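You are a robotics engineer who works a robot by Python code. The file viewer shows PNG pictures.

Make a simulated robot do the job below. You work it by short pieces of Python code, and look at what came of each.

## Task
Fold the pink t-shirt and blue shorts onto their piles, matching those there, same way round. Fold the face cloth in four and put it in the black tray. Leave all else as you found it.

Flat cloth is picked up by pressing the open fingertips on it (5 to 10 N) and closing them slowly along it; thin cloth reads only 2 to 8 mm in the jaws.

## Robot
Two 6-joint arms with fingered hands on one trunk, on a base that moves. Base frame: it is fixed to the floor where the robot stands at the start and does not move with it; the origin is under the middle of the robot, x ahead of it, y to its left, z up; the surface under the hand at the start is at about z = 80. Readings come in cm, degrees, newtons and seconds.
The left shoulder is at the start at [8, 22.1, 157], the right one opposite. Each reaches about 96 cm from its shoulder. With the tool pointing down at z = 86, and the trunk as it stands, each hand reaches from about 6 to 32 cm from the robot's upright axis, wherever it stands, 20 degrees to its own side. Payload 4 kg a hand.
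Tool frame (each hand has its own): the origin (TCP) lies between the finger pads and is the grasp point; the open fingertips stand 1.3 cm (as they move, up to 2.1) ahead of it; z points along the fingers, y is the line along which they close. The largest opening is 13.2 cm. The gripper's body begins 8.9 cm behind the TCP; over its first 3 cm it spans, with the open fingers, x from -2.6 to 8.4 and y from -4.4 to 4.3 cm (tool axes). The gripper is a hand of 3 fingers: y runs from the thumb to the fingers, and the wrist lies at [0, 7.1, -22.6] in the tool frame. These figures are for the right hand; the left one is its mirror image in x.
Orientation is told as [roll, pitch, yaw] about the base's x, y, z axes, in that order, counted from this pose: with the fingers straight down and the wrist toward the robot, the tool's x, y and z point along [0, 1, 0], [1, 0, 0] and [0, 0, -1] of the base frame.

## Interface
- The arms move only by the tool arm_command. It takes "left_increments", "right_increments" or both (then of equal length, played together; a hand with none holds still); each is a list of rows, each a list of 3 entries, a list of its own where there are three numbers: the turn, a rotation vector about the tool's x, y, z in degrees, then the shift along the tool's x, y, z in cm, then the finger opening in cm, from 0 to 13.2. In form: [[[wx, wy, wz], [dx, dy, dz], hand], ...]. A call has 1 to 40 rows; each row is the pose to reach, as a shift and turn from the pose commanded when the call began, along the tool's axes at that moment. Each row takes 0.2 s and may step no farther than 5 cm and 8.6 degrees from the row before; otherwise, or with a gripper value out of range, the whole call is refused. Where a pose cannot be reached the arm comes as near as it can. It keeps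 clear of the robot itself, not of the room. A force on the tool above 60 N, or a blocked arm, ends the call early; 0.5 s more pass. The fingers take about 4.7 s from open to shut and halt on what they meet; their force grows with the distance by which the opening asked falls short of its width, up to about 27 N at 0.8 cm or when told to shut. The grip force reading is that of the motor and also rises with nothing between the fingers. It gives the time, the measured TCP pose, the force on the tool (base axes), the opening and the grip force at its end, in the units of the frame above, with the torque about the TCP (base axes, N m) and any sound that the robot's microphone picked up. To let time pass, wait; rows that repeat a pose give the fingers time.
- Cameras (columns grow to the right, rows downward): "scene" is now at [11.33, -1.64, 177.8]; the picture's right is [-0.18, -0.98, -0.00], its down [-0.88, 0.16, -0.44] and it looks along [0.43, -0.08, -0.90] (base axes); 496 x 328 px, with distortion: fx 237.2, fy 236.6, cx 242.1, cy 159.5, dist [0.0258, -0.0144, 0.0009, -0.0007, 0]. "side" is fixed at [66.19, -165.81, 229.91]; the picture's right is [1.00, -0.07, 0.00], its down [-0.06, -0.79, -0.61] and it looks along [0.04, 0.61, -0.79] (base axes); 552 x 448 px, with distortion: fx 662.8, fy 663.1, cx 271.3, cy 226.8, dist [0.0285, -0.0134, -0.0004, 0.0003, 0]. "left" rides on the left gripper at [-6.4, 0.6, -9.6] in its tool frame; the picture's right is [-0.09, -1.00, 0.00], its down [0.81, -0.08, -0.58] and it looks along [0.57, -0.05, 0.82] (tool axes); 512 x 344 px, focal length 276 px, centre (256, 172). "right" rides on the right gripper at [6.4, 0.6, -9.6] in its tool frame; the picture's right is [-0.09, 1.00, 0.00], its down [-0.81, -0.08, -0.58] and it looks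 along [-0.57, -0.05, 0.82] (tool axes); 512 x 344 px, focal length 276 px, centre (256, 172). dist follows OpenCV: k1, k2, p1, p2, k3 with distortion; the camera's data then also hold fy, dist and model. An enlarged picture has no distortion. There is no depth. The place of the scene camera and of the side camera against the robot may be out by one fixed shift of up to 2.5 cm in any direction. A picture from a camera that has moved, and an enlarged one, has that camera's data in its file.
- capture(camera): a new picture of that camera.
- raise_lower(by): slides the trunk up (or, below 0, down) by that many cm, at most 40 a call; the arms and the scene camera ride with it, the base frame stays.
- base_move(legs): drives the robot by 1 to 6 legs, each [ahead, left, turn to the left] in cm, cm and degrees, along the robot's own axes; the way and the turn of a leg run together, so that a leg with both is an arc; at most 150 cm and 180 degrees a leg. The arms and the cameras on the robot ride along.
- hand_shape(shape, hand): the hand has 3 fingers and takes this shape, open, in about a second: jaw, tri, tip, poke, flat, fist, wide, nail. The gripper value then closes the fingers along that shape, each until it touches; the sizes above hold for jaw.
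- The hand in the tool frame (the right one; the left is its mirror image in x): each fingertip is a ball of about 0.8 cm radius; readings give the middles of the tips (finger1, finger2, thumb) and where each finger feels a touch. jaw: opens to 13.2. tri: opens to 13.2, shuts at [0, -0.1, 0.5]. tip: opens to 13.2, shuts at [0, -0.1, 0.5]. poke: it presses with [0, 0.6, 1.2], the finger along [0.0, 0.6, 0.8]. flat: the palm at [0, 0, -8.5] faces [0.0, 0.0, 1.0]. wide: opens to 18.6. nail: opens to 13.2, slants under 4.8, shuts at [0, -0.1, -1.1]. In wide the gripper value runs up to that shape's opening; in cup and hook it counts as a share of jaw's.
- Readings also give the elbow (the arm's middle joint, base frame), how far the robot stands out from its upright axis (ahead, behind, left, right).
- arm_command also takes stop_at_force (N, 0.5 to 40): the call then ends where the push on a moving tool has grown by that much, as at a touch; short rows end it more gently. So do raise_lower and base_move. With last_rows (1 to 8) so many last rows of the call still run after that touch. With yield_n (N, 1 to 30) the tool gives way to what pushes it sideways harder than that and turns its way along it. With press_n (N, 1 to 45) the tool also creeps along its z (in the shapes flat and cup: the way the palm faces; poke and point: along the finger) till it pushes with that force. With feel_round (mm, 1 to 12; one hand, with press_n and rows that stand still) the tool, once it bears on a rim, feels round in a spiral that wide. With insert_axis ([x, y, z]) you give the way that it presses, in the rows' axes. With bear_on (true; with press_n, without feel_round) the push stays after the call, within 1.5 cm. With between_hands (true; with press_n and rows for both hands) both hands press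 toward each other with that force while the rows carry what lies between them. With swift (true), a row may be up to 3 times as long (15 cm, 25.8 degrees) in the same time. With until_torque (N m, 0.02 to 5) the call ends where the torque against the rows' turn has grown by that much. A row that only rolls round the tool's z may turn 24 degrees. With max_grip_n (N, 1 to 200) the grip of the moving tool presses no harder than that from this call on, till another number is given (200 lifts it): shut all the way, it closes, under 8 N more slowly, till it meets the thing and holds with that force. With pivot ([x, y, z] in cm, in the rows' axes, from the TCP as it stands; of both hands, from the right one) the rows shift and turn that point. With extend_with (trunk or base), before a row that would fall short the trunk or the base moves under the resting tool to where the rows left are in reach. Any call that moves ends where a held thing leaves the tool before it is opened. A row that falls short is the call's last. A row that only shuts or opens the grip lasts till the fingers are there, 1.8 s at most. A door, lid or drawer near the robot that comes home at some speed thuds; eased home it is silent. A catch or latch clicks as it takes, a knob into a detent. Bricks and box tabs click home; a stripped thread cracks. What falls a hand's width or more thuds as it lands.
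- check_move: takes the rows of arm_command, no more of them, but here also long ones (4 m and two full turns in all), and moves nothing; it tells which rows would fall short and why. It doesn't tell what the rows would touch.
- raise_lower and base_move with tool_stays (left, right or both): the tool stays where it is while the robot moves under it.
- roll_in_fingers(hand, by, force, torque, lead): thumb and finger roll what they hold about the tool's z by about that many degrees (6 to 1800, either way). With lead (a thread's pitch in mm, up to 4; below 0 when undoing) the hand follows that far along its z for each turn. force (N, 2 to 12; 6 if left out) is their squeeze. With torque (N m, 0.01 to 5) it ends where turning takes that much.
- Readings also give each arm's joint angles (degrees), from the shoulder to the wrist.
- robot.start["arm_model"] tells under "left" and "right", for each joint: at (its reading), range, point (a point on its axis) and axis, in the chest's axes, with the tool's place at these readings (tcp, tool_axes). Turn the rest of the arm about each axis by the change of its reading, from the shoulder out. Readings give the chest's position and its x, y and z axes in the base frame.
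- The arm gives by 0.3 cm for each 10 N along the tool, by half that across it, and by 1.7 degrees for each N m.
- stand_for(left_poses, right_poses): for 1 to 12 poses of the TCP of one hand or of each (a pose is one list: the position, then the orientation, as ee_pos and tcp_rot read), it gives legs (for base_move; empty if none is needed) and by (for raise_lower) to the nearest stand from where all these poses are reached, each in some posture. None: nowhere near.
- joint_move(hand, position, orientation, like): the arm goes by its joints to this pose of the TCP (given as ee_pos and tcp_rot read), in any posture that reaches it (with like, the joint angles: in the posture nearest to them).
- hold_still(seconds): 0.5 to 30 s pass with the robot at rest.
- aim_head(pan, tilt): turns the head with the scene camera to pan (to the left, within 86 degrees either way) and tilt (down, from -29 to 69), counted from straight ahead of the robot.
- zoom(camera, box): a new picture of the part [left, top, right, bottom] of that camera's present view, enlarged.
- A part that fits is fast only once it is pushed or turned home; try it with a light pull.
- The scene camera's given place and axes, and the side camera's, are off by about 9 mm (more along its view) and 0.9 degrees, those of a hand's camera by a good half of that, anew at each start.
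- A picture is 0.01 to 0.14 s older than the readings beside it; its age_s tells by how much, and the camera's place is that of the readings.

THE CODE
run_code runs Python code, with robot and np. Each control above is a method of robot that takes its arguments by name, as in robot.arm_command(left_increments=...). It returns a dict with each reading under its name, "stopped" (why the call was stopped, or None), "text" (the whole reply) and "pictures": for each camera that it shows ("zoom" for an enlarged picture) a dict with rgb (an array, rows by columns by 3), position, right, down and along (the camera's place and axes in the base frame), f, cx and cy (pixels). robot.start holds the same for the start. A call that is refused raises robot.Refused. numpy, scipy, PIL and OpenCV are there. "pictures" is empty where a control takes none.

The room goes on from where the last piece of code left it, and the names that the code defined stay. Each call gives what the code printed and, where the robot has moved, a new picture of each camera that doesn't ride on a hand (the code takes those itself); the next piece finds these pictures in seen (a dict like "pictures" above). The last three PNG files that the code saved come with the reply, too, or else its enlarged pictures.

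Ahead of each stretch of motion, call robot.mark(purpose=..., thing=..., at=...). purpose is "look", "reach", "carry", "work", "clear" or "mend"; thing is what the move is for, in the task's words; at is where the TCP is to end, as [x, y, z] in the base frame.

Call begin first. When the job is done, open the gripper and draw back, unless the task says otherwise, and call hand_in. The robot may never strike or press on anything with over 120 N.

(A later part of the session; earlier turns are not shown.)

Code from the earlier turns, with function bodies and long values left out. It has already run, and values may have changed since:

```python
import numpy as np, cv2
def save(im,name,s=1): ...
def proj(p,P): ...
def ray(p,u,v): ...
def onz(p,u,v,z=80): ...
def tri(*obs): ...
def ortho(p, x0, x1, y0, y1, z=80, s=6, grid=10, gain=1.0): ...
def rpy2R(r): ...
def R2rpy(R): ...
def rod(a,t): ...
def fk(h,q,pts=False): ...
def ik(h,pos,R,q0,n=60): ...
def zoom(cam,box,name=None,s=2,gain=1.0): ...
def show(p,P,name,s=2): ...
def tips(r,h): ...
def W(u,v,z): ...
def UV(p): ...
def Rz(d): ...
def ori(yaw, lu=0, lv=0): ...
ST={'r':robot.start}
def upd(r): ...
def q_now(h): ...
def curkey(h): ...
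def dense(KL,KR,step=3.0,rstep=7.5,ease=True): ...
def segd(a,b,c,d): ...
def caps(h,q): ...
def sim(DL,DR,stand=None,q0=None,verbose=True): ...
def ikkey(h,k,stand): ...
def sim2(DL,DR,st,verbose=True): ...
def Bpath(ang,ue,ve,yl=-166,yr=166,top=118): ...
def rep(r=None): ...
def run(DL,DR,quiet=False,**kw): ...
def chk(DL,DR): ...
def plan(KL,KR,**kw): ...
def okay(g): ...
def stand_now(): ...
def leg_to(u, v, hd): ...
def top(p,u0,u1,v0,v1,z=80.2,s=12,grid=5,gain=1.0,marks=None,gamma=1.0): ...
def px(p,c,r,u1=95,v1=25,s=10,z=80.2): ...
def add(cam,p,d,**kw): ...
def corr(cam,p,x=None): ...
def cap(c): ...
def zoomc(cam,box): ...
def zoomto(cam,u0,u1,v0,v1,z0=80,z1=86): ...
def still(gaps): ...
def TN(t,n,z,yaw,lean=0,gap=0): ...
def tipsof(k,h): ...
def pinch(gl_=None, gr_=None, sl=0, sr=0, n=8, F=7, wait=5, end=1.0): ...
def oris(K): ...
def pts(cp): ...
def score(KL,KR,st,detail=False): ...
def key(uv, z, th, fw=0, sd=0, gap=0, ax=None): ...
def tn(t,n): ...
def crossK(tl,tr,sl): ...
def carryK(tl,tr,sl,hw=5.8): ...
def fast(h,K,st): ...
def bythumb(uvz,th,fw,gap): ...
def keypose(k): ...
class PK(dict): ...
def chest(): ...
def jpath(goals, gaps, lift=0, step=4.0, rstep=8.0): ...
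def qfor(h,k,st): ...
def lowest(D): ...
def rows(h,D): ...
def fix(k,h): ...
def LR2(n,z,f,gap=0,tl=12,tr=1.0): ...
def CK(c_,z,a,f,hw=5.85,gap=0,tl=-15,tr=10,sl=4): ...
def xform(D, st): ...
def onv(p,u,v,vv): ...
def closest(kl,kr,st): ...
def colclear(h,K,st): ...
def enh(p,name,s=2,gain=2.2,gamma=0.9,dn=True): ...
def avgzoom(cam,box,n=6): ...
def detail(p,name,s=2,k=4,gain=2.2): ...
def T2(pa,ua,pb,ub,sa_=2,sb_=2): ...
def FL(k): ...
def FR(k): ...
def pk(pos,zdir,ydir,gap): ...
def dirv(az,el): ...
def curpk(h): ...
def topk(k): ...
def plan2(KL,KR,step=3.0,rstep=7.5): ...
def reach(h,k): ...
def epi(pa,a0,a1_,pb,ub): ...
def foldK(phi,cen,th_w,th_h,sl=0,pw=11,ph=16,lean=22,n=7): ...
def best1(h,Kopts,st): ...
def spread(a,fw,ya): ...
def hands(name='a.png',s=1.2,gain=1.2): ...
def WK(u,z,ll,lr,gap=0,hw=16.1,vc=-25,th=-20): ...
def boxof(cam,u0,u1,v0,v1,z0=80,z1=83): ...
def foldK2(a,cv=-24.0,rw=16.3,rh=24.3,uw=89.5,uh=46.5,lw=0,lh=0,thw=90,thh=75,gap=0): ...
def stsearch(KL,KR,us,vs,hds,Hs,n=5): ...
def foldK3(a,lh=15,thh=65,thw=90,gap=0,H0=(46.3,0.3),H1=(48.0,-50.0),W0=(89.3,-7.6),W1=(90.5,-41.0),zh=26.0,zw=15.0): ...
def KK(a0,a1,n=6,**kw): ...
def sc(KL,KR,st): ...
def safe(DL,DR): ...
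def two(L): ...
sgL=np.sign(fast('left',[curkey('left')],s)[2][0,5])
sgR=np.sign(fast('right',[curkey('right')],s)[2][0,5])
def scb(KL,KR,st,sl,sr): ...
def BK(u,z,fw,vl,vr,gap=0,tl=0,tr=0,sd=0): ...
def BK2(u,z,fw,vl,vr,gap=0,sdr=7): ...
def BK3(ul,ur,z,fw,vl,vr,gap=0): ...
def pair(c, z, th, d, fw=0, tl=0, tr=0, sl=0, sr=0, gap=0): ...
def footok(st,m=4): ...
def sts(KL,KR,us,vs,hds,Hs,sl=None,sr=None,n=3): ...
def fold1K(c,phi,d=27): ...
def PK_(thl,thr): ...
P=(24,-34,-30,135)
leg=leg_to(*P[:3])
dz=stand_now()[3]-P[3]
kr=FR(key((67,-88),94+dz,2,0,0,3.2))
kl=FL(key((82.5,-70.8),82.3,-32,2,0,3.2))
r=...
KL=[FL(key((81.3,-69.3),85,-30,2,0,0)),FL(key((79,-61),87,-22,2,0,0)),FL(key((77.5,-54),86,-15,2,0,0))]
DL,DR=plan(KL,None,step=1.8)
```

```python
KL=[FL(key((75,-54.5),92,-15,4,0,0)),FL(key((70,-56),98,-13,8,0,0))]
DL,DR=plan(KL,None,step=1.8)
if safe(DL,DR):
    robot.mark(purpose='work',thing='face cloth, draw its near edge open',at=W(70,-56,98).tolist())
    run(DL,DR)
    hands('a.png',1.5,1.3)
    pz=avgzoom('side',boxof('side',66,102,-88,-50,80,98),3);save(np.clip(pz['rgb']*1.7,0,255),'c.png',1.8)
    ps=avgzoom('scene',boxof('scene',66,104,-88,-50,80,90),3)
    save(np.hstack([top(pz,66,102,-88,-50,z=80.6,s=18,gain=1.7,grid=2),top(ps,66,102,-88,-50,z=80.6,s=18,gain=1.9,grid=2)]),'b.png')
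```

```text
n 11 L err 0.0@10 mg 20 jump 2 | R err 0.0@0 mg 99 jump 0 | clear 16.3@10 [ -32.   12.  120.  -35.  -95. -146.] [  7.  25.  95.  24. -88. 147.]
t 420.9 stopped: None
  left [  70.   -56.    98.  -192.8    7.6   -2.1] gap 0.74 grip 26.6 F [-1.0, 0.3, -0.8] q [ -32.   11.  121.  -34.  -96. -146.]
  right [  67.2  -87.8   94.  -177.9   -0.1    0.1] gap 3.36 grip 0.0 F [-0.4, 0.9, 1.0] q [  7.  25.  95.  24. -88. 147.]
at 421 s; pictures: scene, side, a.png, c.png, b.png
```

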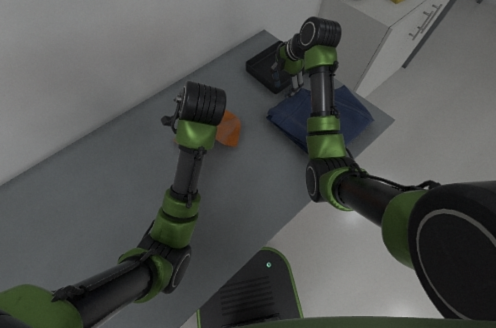

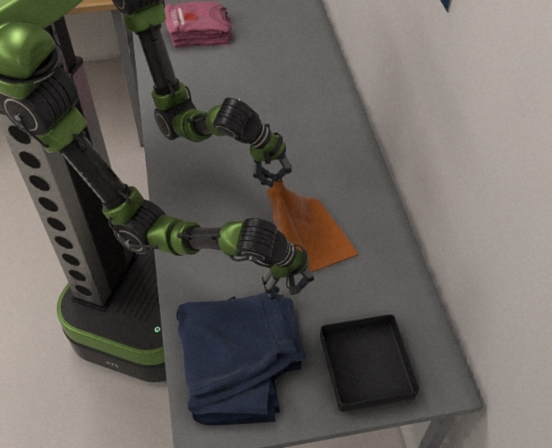

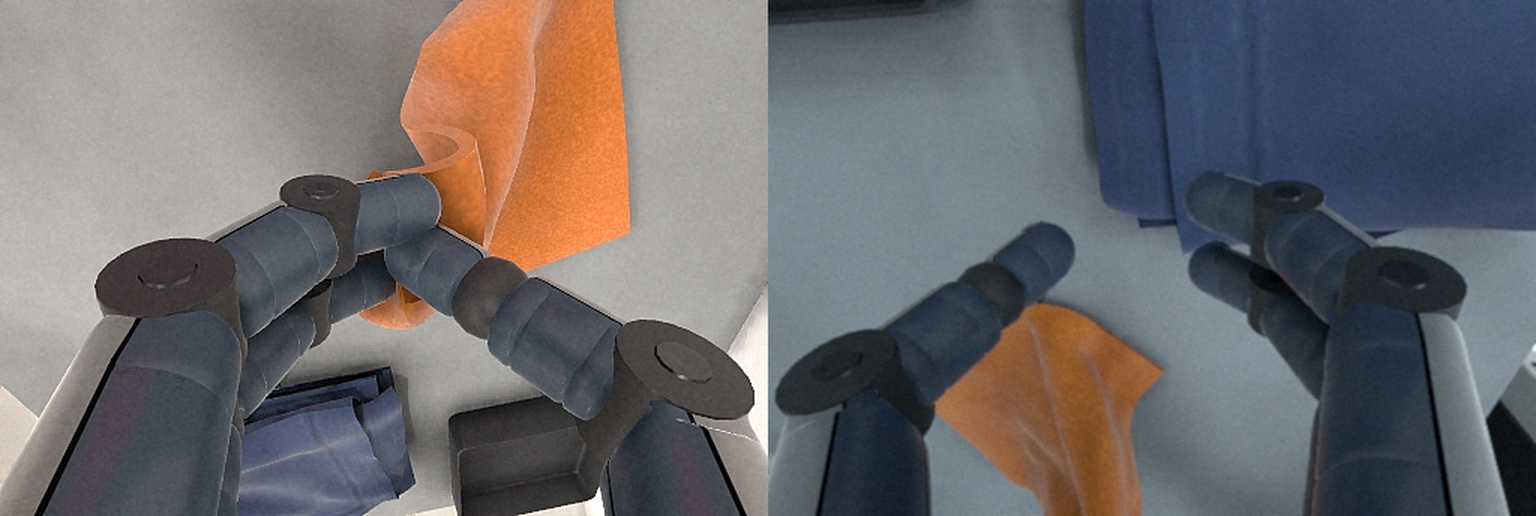

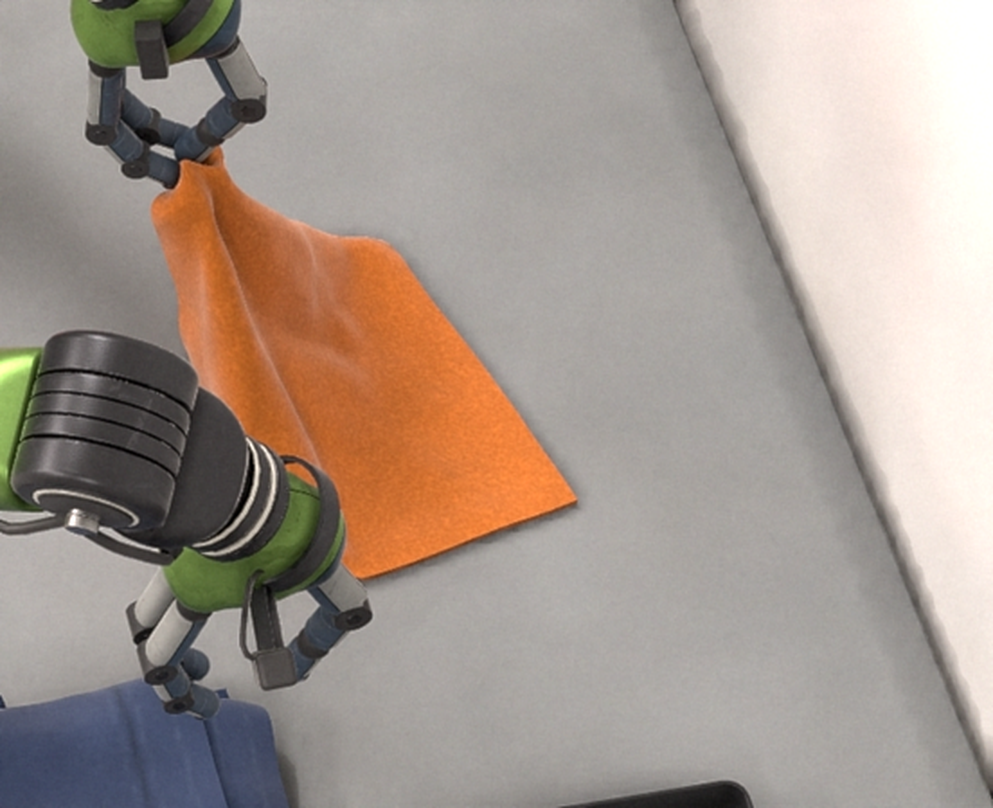

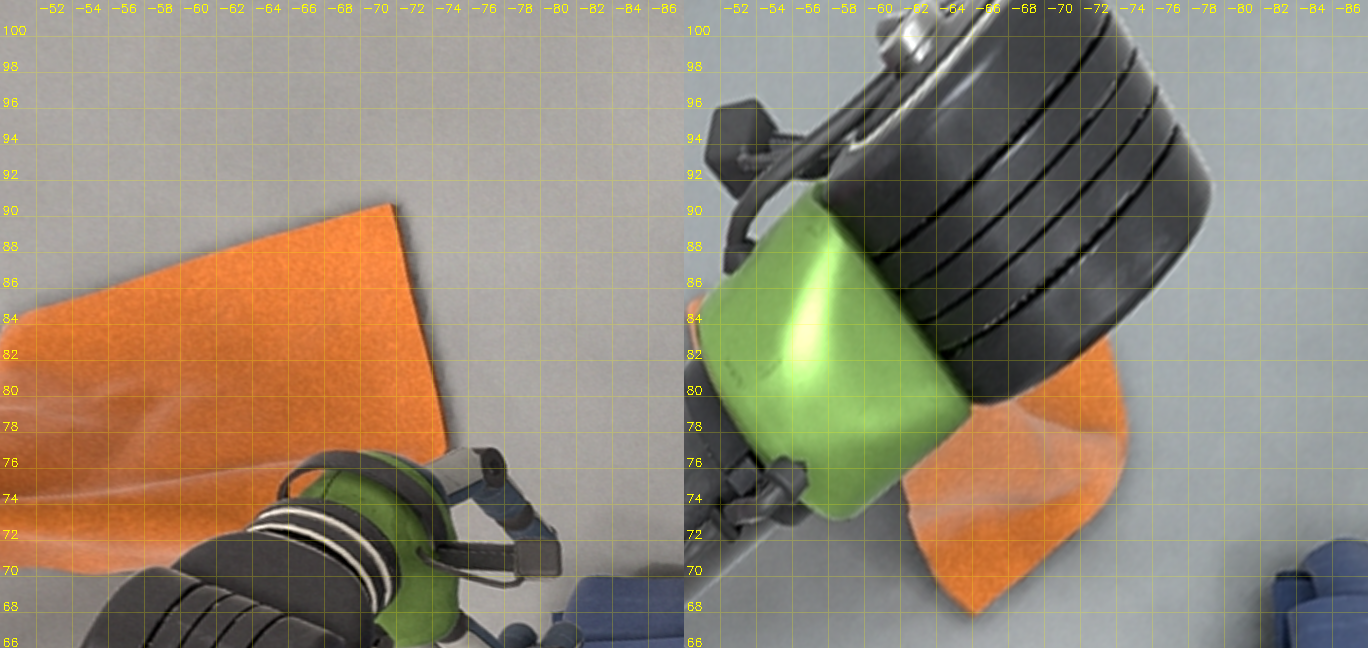

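```python
KL=[FL(key((66,-49,93.5),0,0)[:0]+key((66,-49),93.5,-8,5,0,0)),FL(key((62.5,-42.5),86,-2,3,0,0))]
KR=[FR(key((65.5,-80),94,6,0,0,3.2)),FR(key((64,-72),91,10,0,0,3.2))]
DL,DR=plan(KL,KR,step=1.8)
if safe(DL,DR):
    robot.mark(purpose='work',thing='face cloth, lay its near edge straight',at=W(62.5,-42.5,86).tolist())
    run(DL,DR)
    pl,pr=hands('a.png',1.5,1.3)
    pz=avgzoom('side',boxof('side',56,96,-78,-36,80,88),3);save(np.clip(pz['rgb']*1.7,0,255),'c.png',1.8)
    ps=avgzoom('scene',boxof('scene',56,96,-78,-36,80,88),3)
    save(np.hstack([top(pr,56,96,-78,-38,z=80.6,s=17,gain=1.5,grid=2),top(ps,56,96,-78,-38,z=80.6,s=17,gain=1.9,grid=2)]),'b.png')
```

```text
n 13 L err 0.0@12 mg 17 jump 2 | R err 0.0@1 mg 20 jump 2 | clear 14.9@12 [ -32.  -15.  129.  -36.  -89. -128.] [ -7.   9. 112.  21. -87. 152.]
t 424.4 stopped: None
  left [  62.6  -42.4   86.  -182.     3.2   -0.1] gap 0.74 grip 27.2 F [0.3, 0.5, 0.8] q [ -32.  -16.  130.  -36.  -89. -128.]
  right [  64.   -72.    91.  -170.3    0.1   -0.4] gap 3.36 grip 0.1 F [0.1, -0.1, 1.0] q [ -8.   9. 113.  20. -87. 152.]
at 424 s; pictures: scene, side, a.png, c.png, b.png
```

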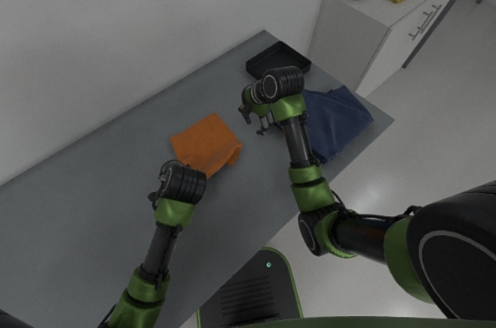

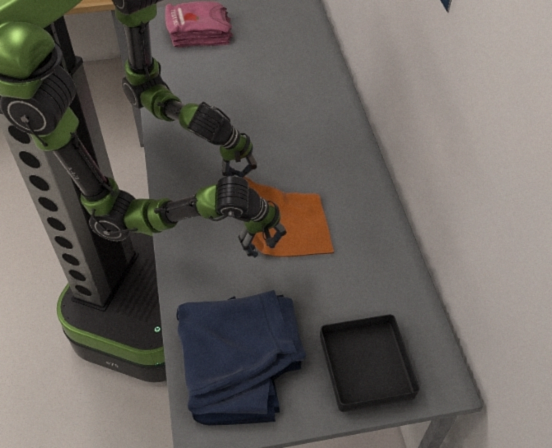

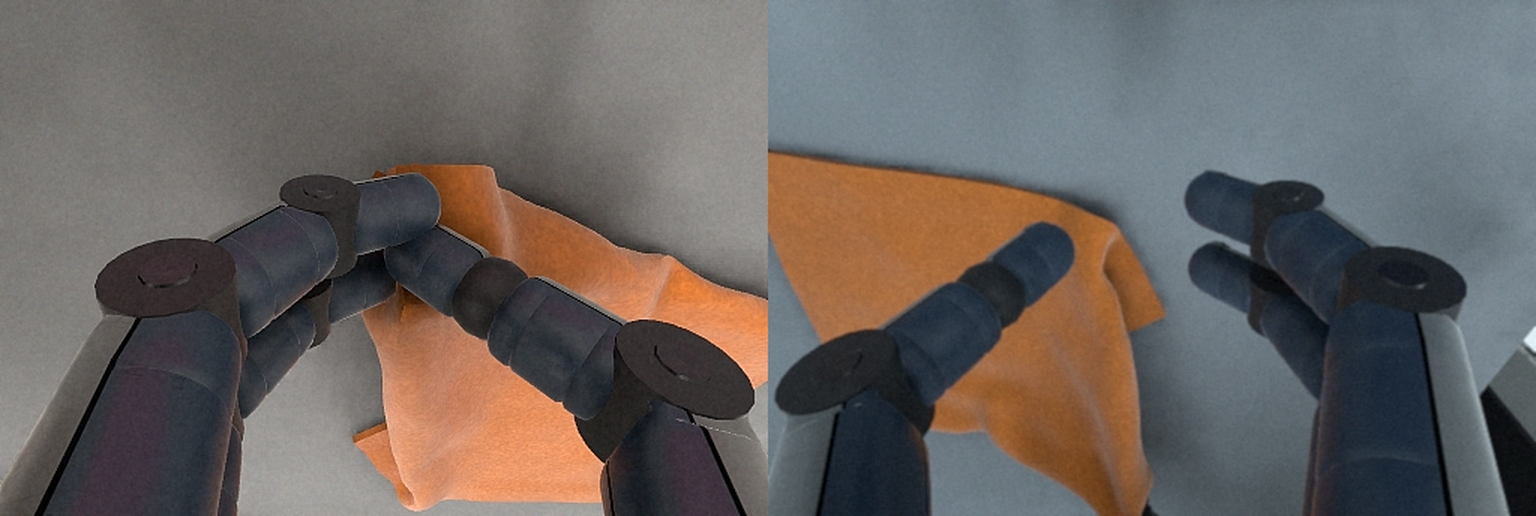

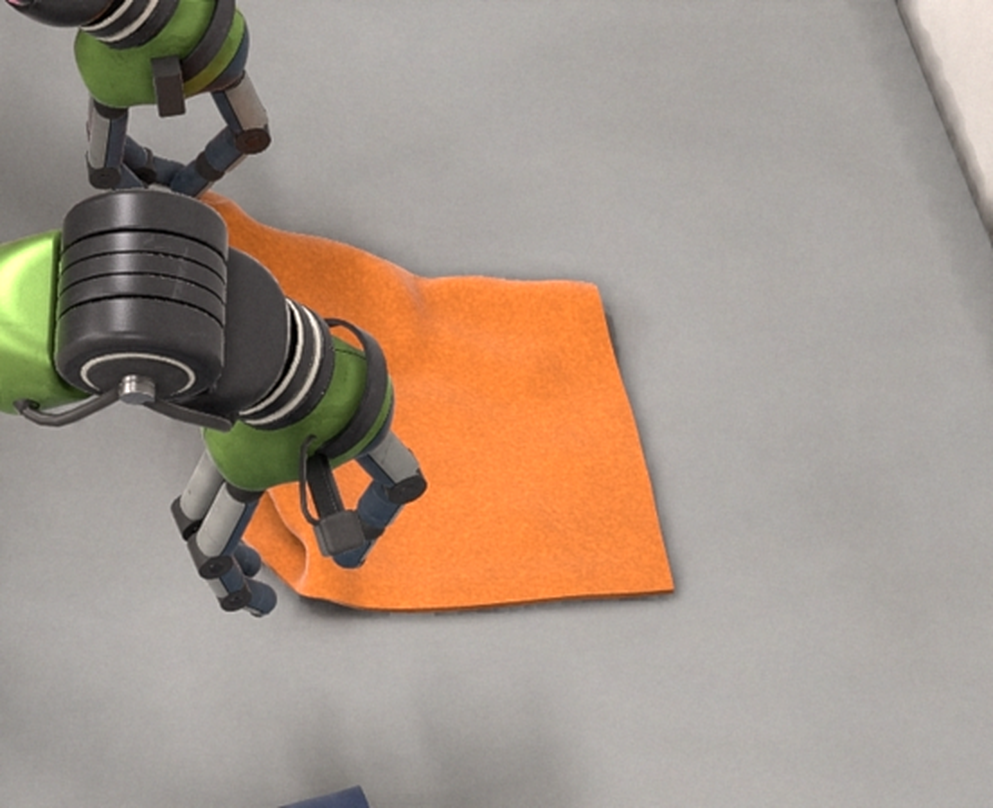

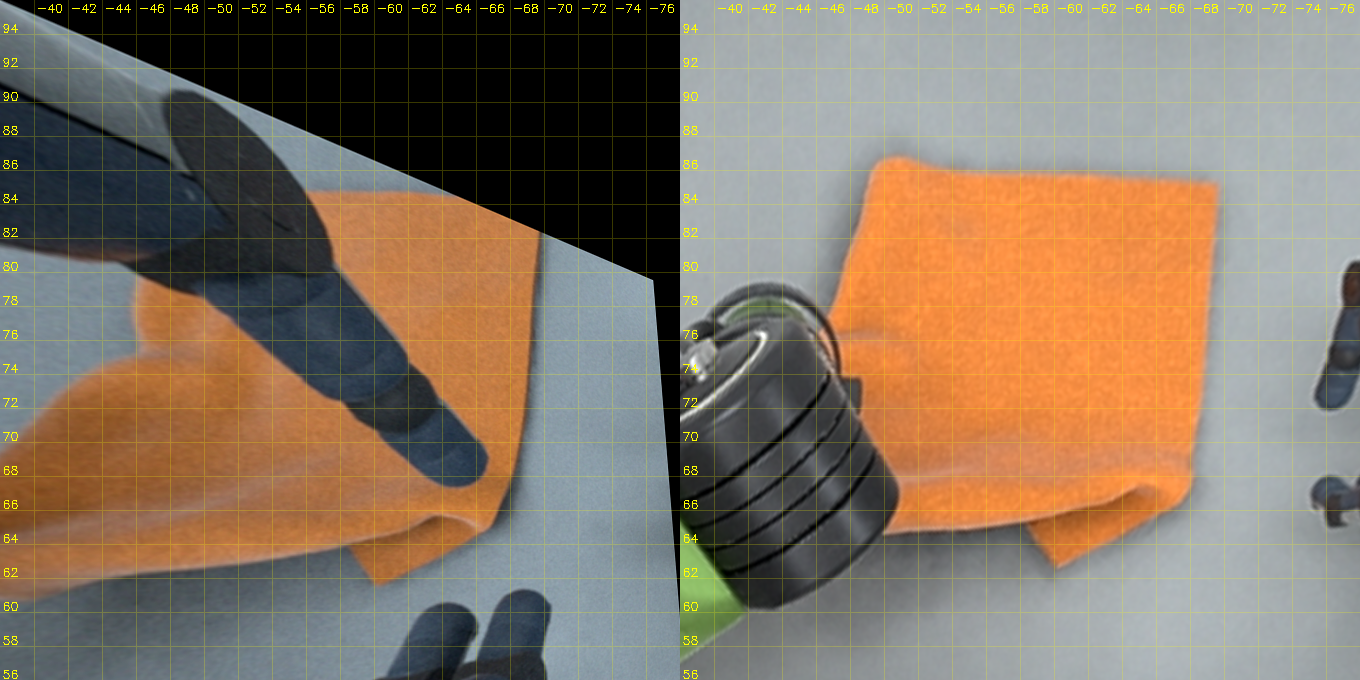

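```python
p=avgzoom('right',[130,180,330,344],4);save(np.clip(p['rgb']*1.7,0,255),'a.png',2)
p=avgzoom('left',[200,80,420,344],4);save(np.clip(p['rgb']*1.4,0,255),'b.png',2)
ps=avgzoom('scene',boxof('scene',58,74,-70,-42,80,86),5);save(np.clip(ps['rgb']*2.0,0,255),'c.png',1.8)
```

```text
at 424 s; pictures: a.png, b.png, c.png
```

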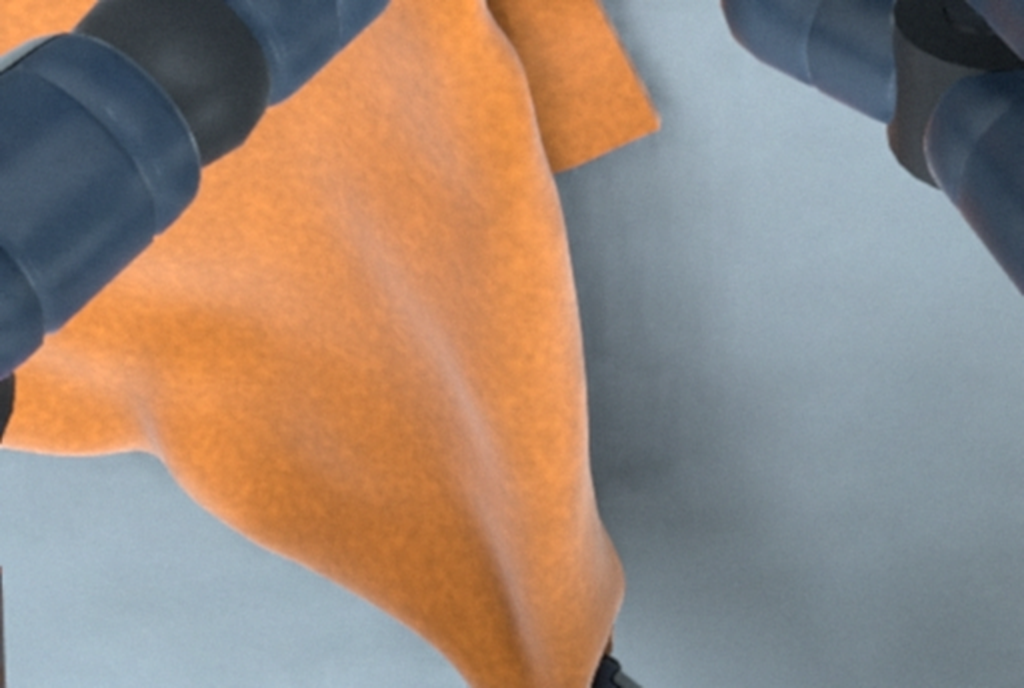

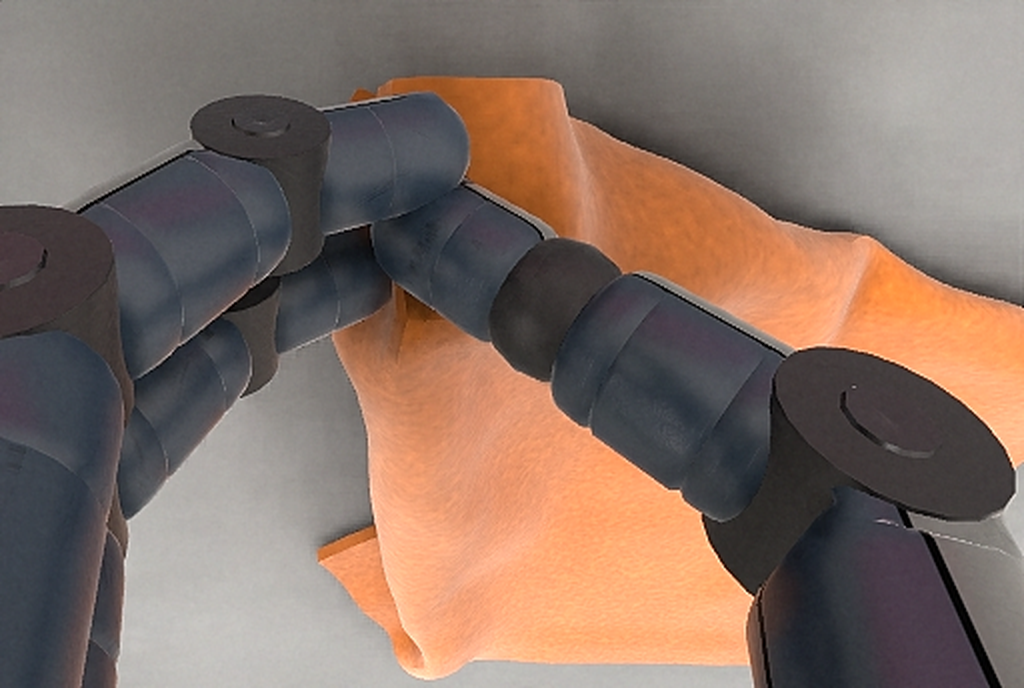

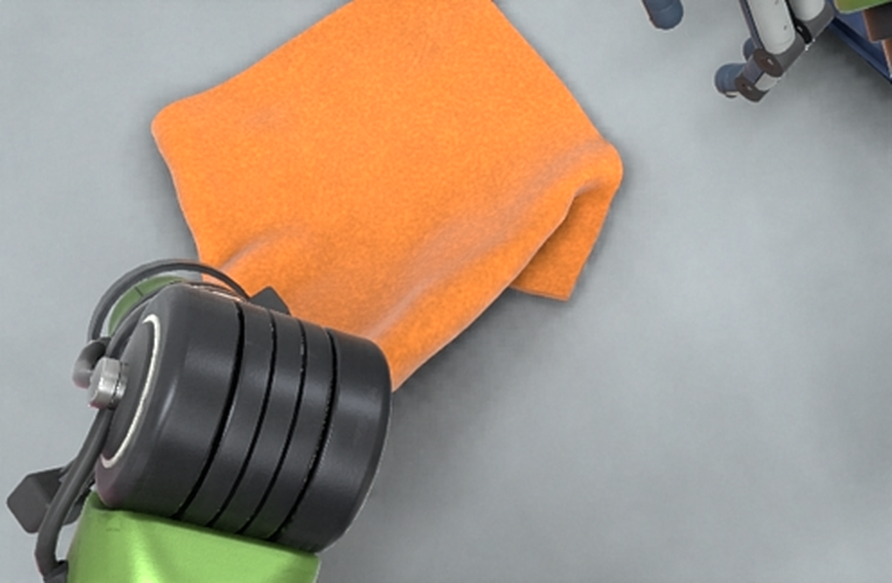

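```python
F=(16,-8,-30,146)
kl=curkey('left').copy();kr=curkey('right').copy();kl[2]+=11;kr[2]+=11
s=stand_now()
print([scb(np.array([kl]*2),np.array([kr]*2),(s[0]+(F[0]-s[0])*a,s[1]+(F[1]-s[1])*a,-30,146),sgL,sgR) for a in (0,.3,.6,1)])
score(np.array([kl]*2),np.array([kr]*2),F,True)
e=np.array([np.cos(np.radians(-30)),np.sin(np.radians(-30))])
KL_,KR_=two([pair(np.array((60,-48))+e*x,z,-30,24,fw,5,25) for x,z,fw in ((-7.5,112,15),(-6,107,10),(13,90,0),(7,94,10),(-5.5,83,20))])
for H_ in (144,146): print(scb(KL_,KR_,(16,-8,-30,H_),sgL,sgR))
for th in (-25,-10,5): print(th,scb(np.array([key((60,-46),98,-15,8)]*2),np.array([key((62,-60),81.4,th)]*2),F,sgL,sgR))
```

```text
[np.float64(17.9), np.float64(24.1), np.float64(25.0), np.float64(22.5)]
L [ 70.  92.  68.  45.  30.  77.  54. 125. 137.] R [ 94. 108.  86.  23.  38.  69.  45. 133. 162.] clear 9.1 0
10.0
6.2
-25 0.8
-10 8.4
5 9.8
at 424 s; pictures: none, as the robot has not moved
```

```python
F=(16,-9,-30,144)
robot.mark(purpose='work',thing='face cloth, lift the held corner to uncover the other',at=W(62.6,-42.4,95).tolist())
r=upd(robot.raise_lower(by=F[3]-stand_now()[3]));print(r['stopped'])
robot.mark(purpose='reach',thing='face cloth, near right corner',at=W(62,-60,82.2).tolist())
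if not r['stopped']:
    r=upd(robot.base_move(legs=[leg_to(*F[:3])],tool_stays='both'));rep();print(stand_now().round(1))
pl,pr=hands('a.png',1.5,1.3)
pz=avgzoom('side',boxof('side',54,92,-76,-36,80,92),3);save(np.clip(pz['rgb']*1.7,0,255),'c.png',1.8)
ps=avgzoom('scene',boxof('scene',52,92,-76,-36,80,88),3)
save(np.hstack([top(pr,52,92,-76,-36,z=80.6,s=17,gain=1.5,grid=2),top(ps,52,92,-76,-36,z=80.6,s=17,gain=1.9,grid=2)]),'b.png')
```

```text
None
t 432.6 stopped: None
  left [  62.5  -42.4   95.  -182.     3.2   -0. ] gap 0.7 grip 26.9 F [-0.8, 0.4, 0.6] q [ -37.   23.   84.  -39.  -86. -119.]
  right [  63.8  -72.1  100.  -170.4    0.1   -0.4] gap 3.36 grip 0.1 F [-0.1, 0.2, 1.0] q [ 12.  40.  65.  31. -79. 129.]
[ 15.8  -8.9 -30.6 144. ]
at 433 s; pictures: scene, side, a.png, c.png, b.png
```

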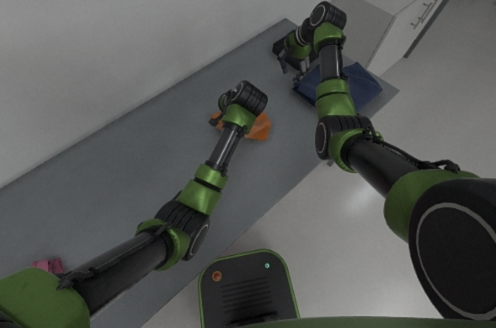

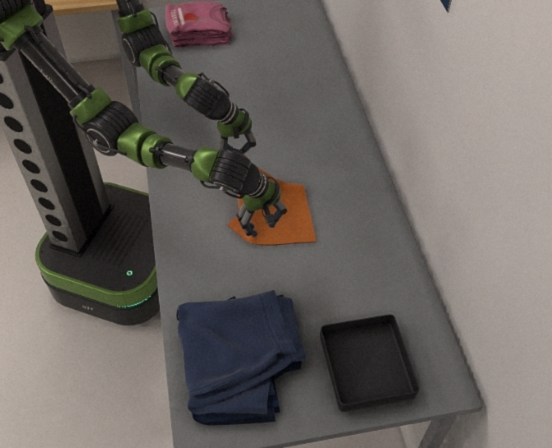

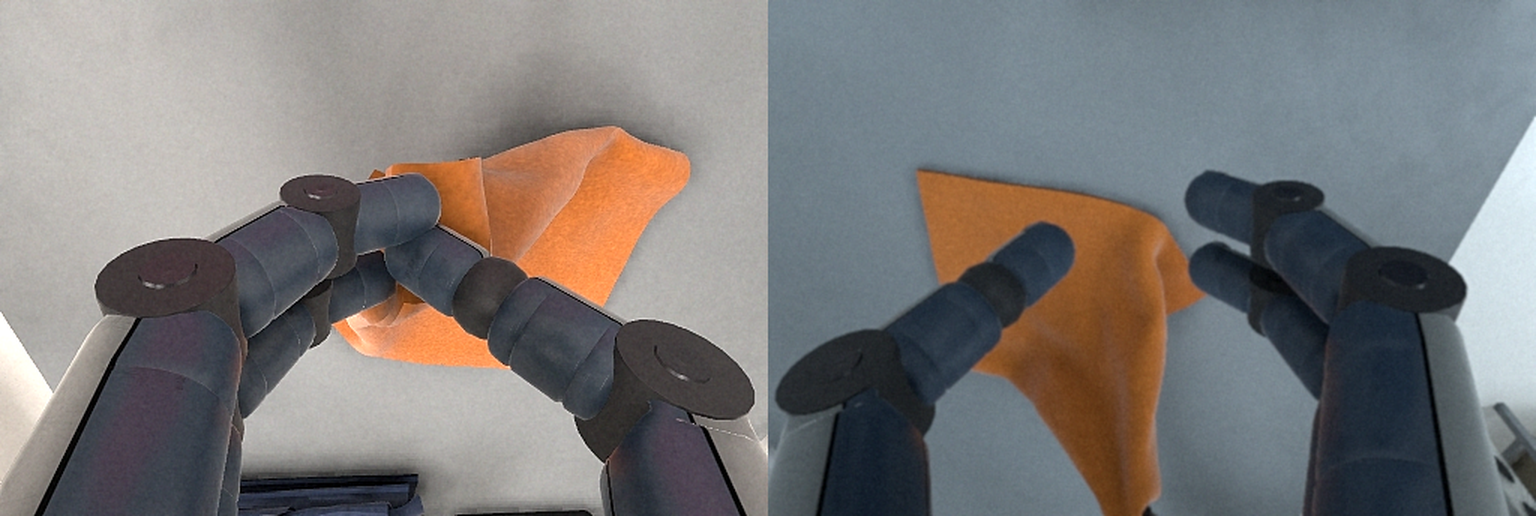

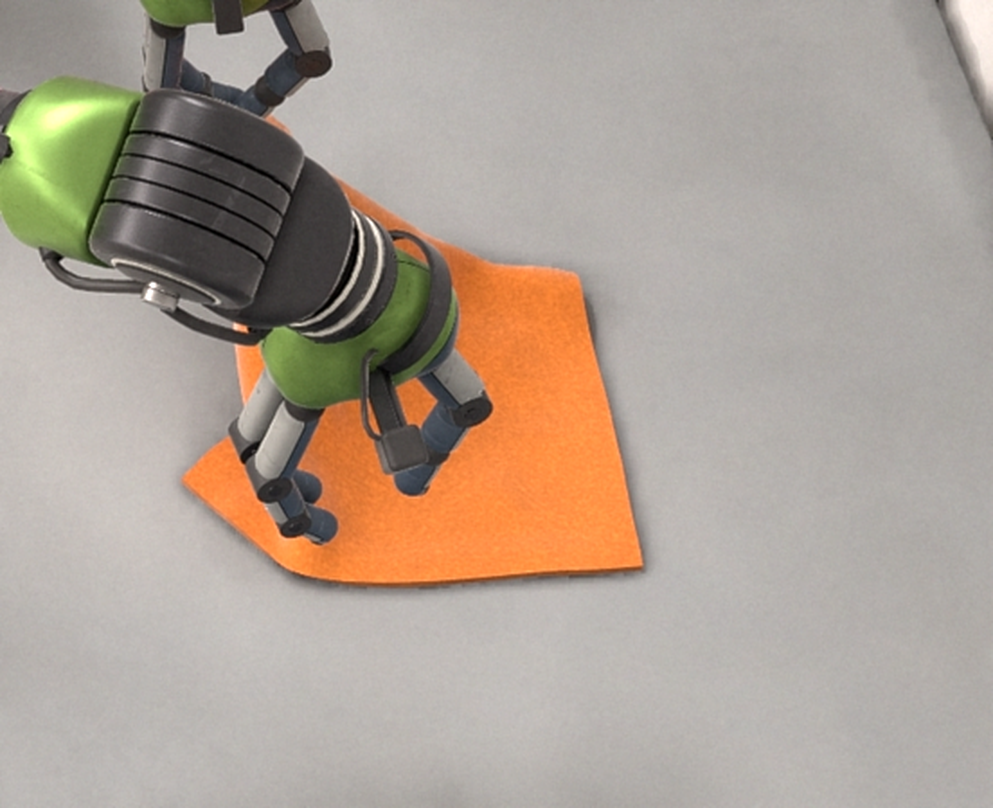

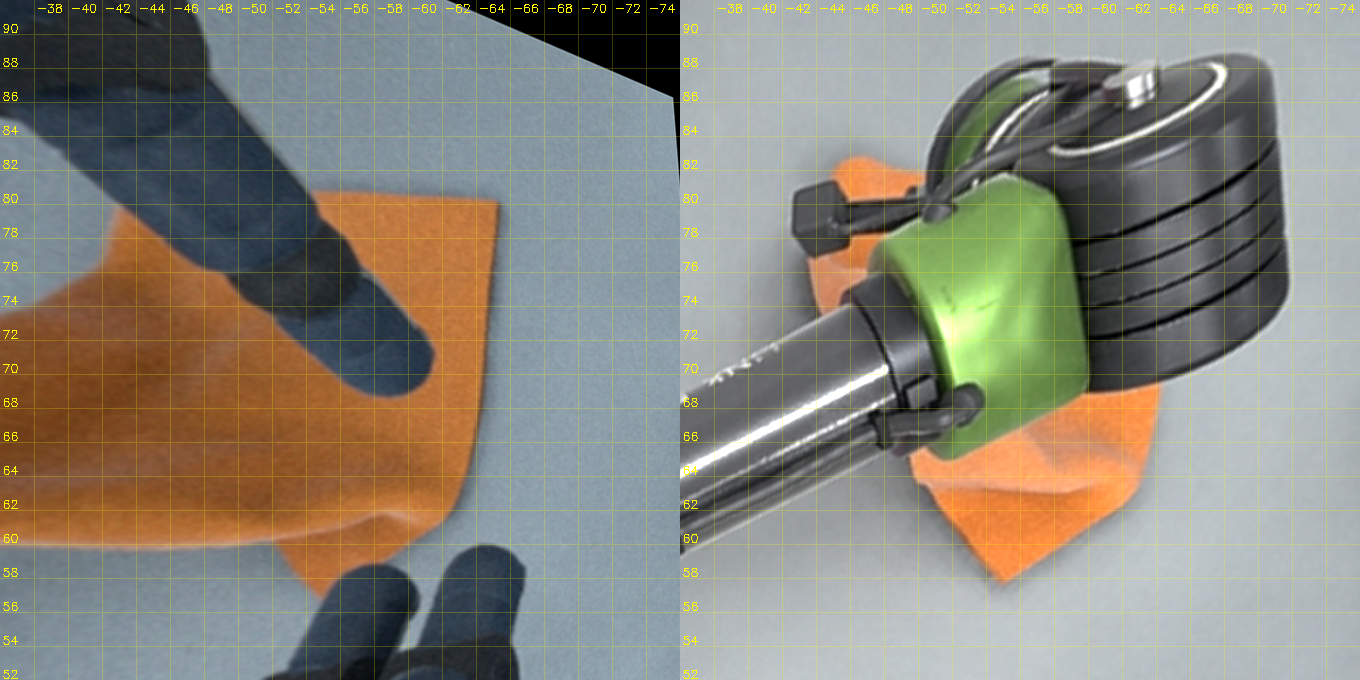

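```python
KL=[FL(key((65,-44),99.3,-8,5,-8,0))]
KR=[FR(key((57.5,-59),88.5,-8,0,3,3.0))]
DL,DR=plan(KL,KR,step=2.6)
if safe(DL,DR):
    run(DL,DR)
    pl,pr=hands('a.png',1.5,1.3)
    save(top(pr,50,72,-68,-44,z=80.5,s=34,gain=1.5,grid=2),'b.png')
    pz=avgzoom('side',boxof('side',52,84,-70,-40,80,92),3);save(np.clip(pz['rgb']*1.7,0,255),'c.png',1.8)
```

```text
n 10 L err 0.0@2 mg 29 jump 1 | R err 0.0@9 mg 21 jump 3 | clear 7.2@9 [ -33.   23.   90.  -32.  -80. -125.] [  5.  15.  85.  21. -66. 151.]
t 435.8 stopped: None
  left [  65.   -43.9   99.3 -188.3    3.9   -8.7] gap 0.7 grip 27.3 F [-1.0, -0.1, 0.3] q [ -33.   22.   91.  -32.  -80. -126.]
  right [  57.6  -58.9   88.5 -188.     0.5    3. ] gap 2.98 grip 0.2 F [0.5, 0.4, 0.8] q [  4.  14.  86.  21. -66. 152.]
at 436 s; pictures: scene, side, a.png, b.png, c.png
```

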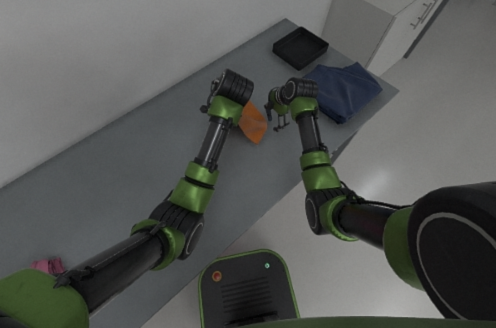

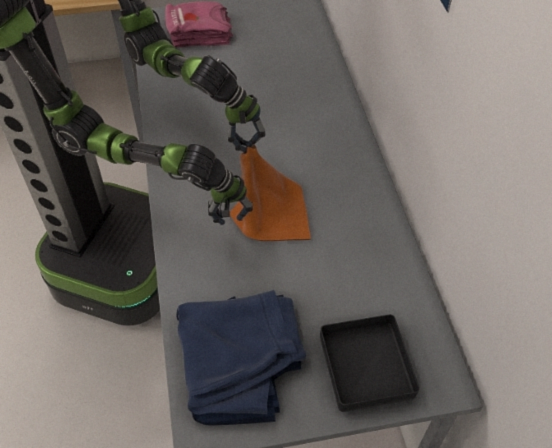

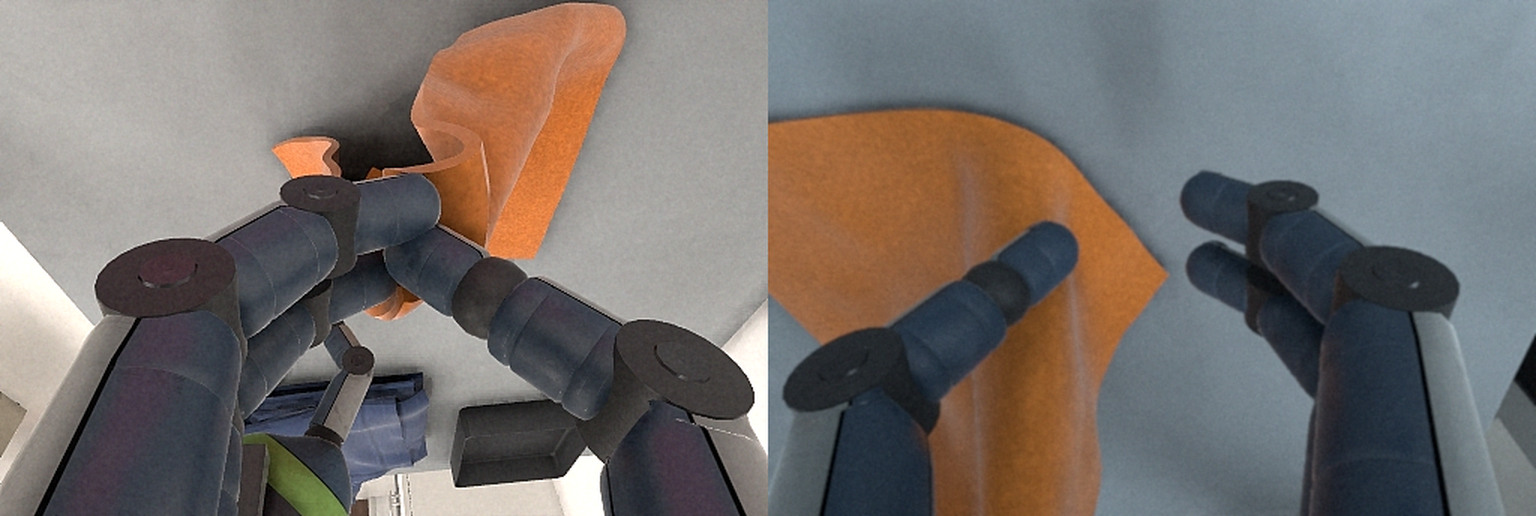

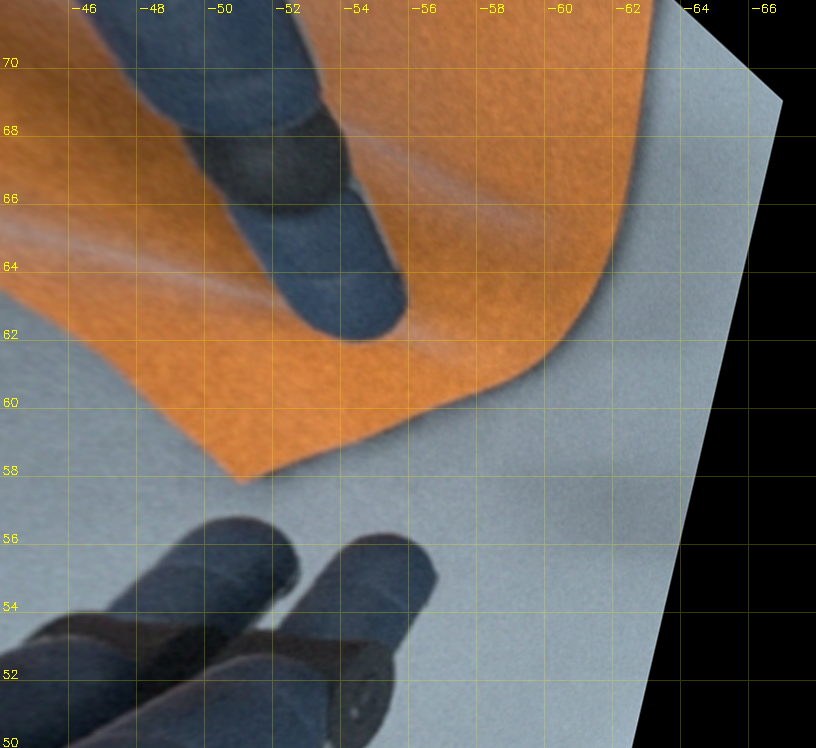

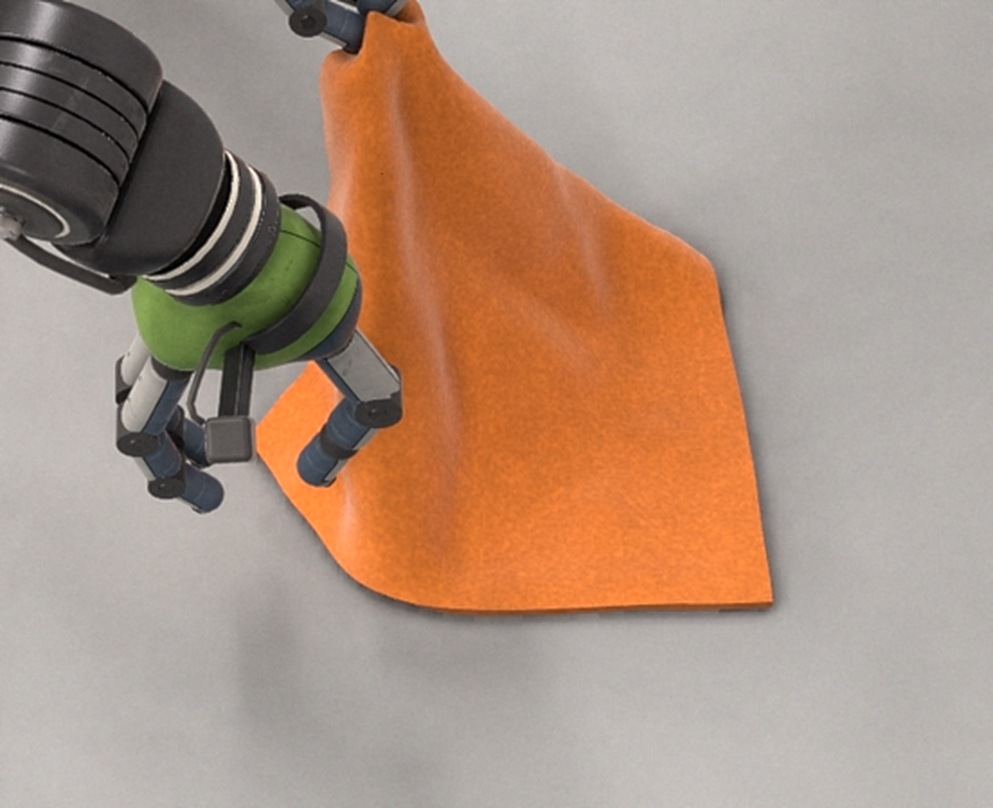

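```python
k=2/1.5
print('B',T2(pr,((1168-768)*k,273*k),pl,(273*k,149*k)),T2(pr,((1168-768)*k,273*k),pz,(256,440),2,1.8))
ps=avgzoom('scene',boxof('scene',52,76,-66,-40,80,96),4);save(np.clip(ps['rgb']*2.0,0,255),'a.png',2)
p2=avgzoom('left',[160,70,320,190],4);save(np.clip(p2['rgb']*1.4,0,255),'b.png',2)
p3=avgzoom('right',[160,60,340,300],4);save(np.clip(p3['rgb']*1.7,0,255),'c.png',2)
```

```text
B (array([ 57.8, -51.2,  80.5]), np.float64(0.01)) (array([ 58.7, -46. ,  74.2]), np.float64(0.1))
at 436 s; pictures: a.png, b.png, c.png
```

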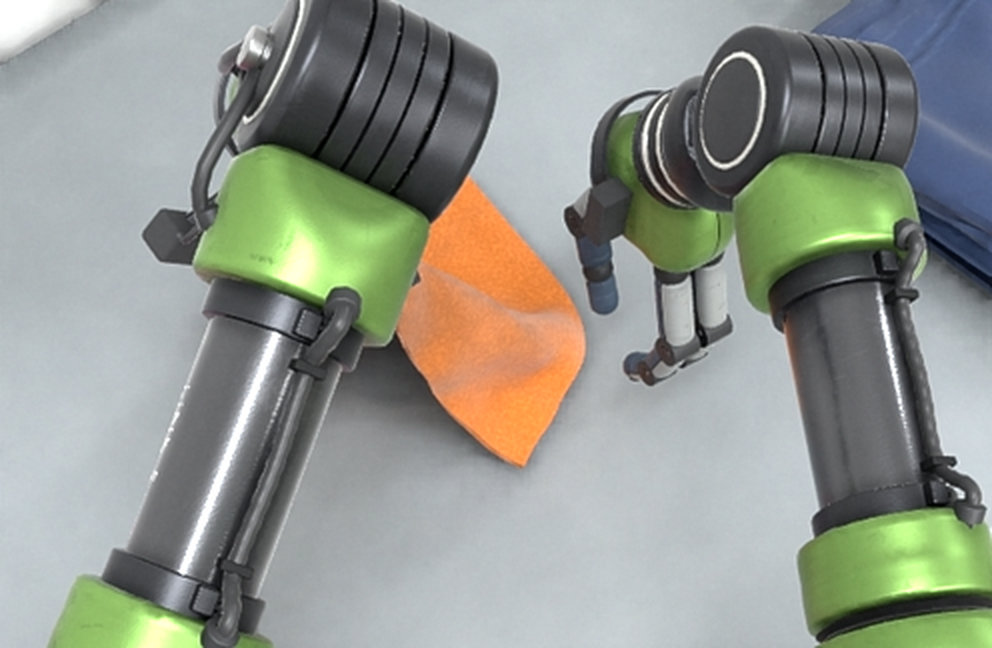

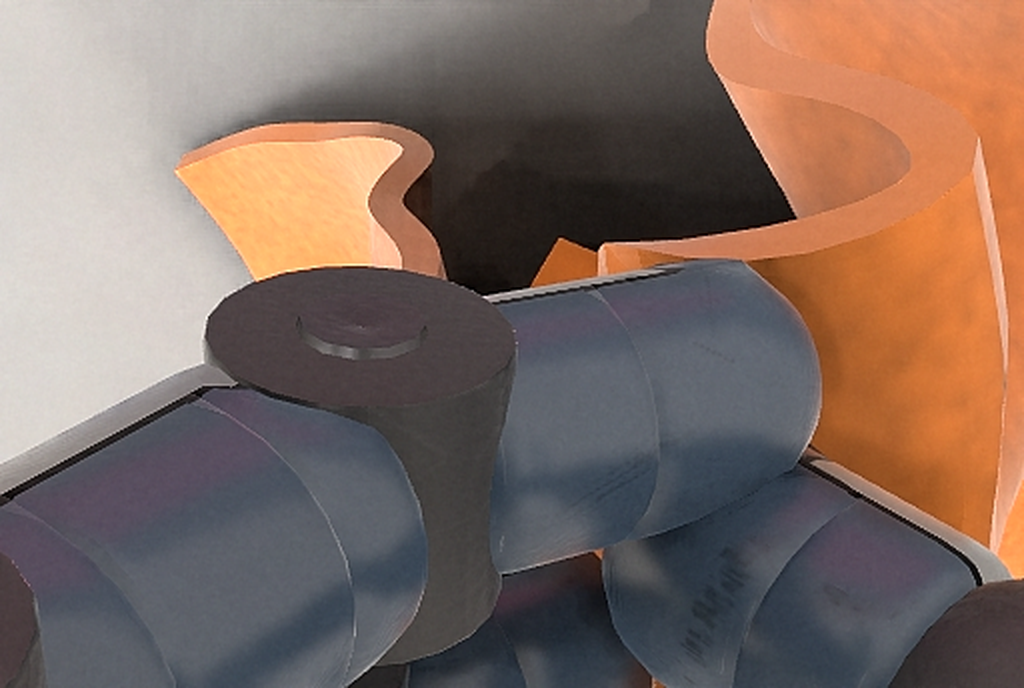

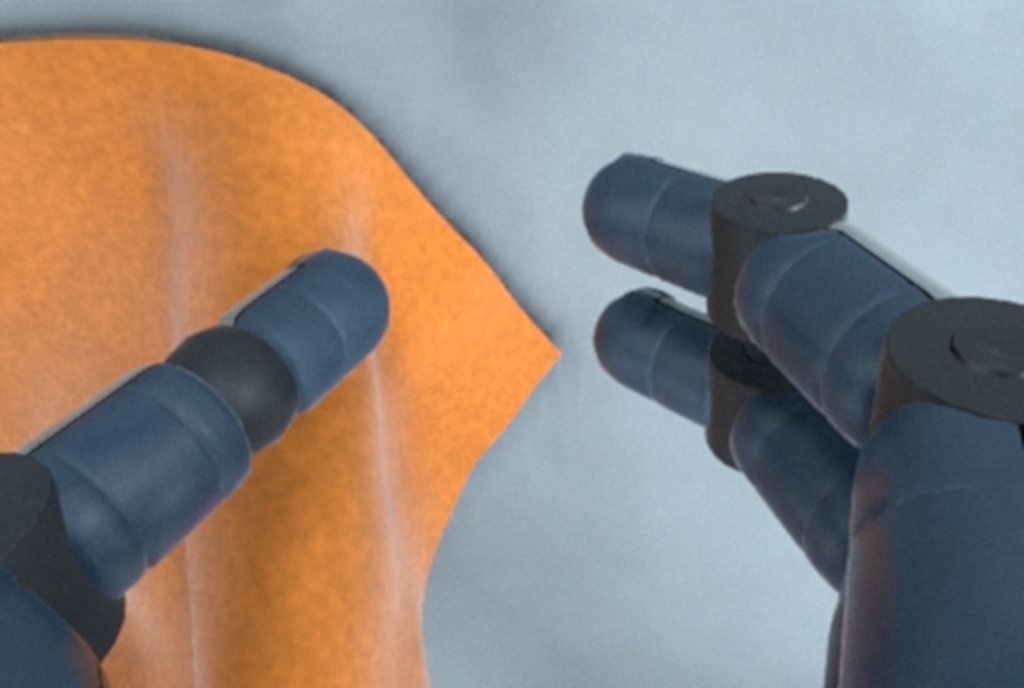

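```python
KL=[FL(key((65,-43.8),99,-9,5,-10,0)),FL(key((65,-43.0),96.3,-10,5,-12,0))]
KR=[FR(key((61.0,-53.0),85.8,-17,0,3,2.8)),FR(key((61.6,-52.7),82.0,-19,0,2,2.8))]
DL,DR=plan(KL,KR,step=2.0)
print(tipsof(KR[-1],'right').round(1))
if safe(DL,DR):
    run(DL,DR)
    pr=cap('right');save(np.clip(pr['rgb']*1.6,0,255),'a.png',2)
    ps=avgzoom('scene',boxof('scene',52,76,-66,-40,80,90),3);save(np.clip(ps['rgb']*2.0,0,255),'b.png',1.8)
```

```text
[[ 59.1 -53.1  81.5]
 [ 59.8 -50.8  81.5]
 [ 63.8 -53.4  81.6]]
n 8 L err 0.0@5 mg 35 jump 2 | R err 0.7@7 mg 0 jump 5 | clear 2.2@5 [ -31.   19.   91.  -29.  -73. -125.] [ -6.  15.  74.   6. -50. 172.]
at 436 s; pictures: scene, side
```

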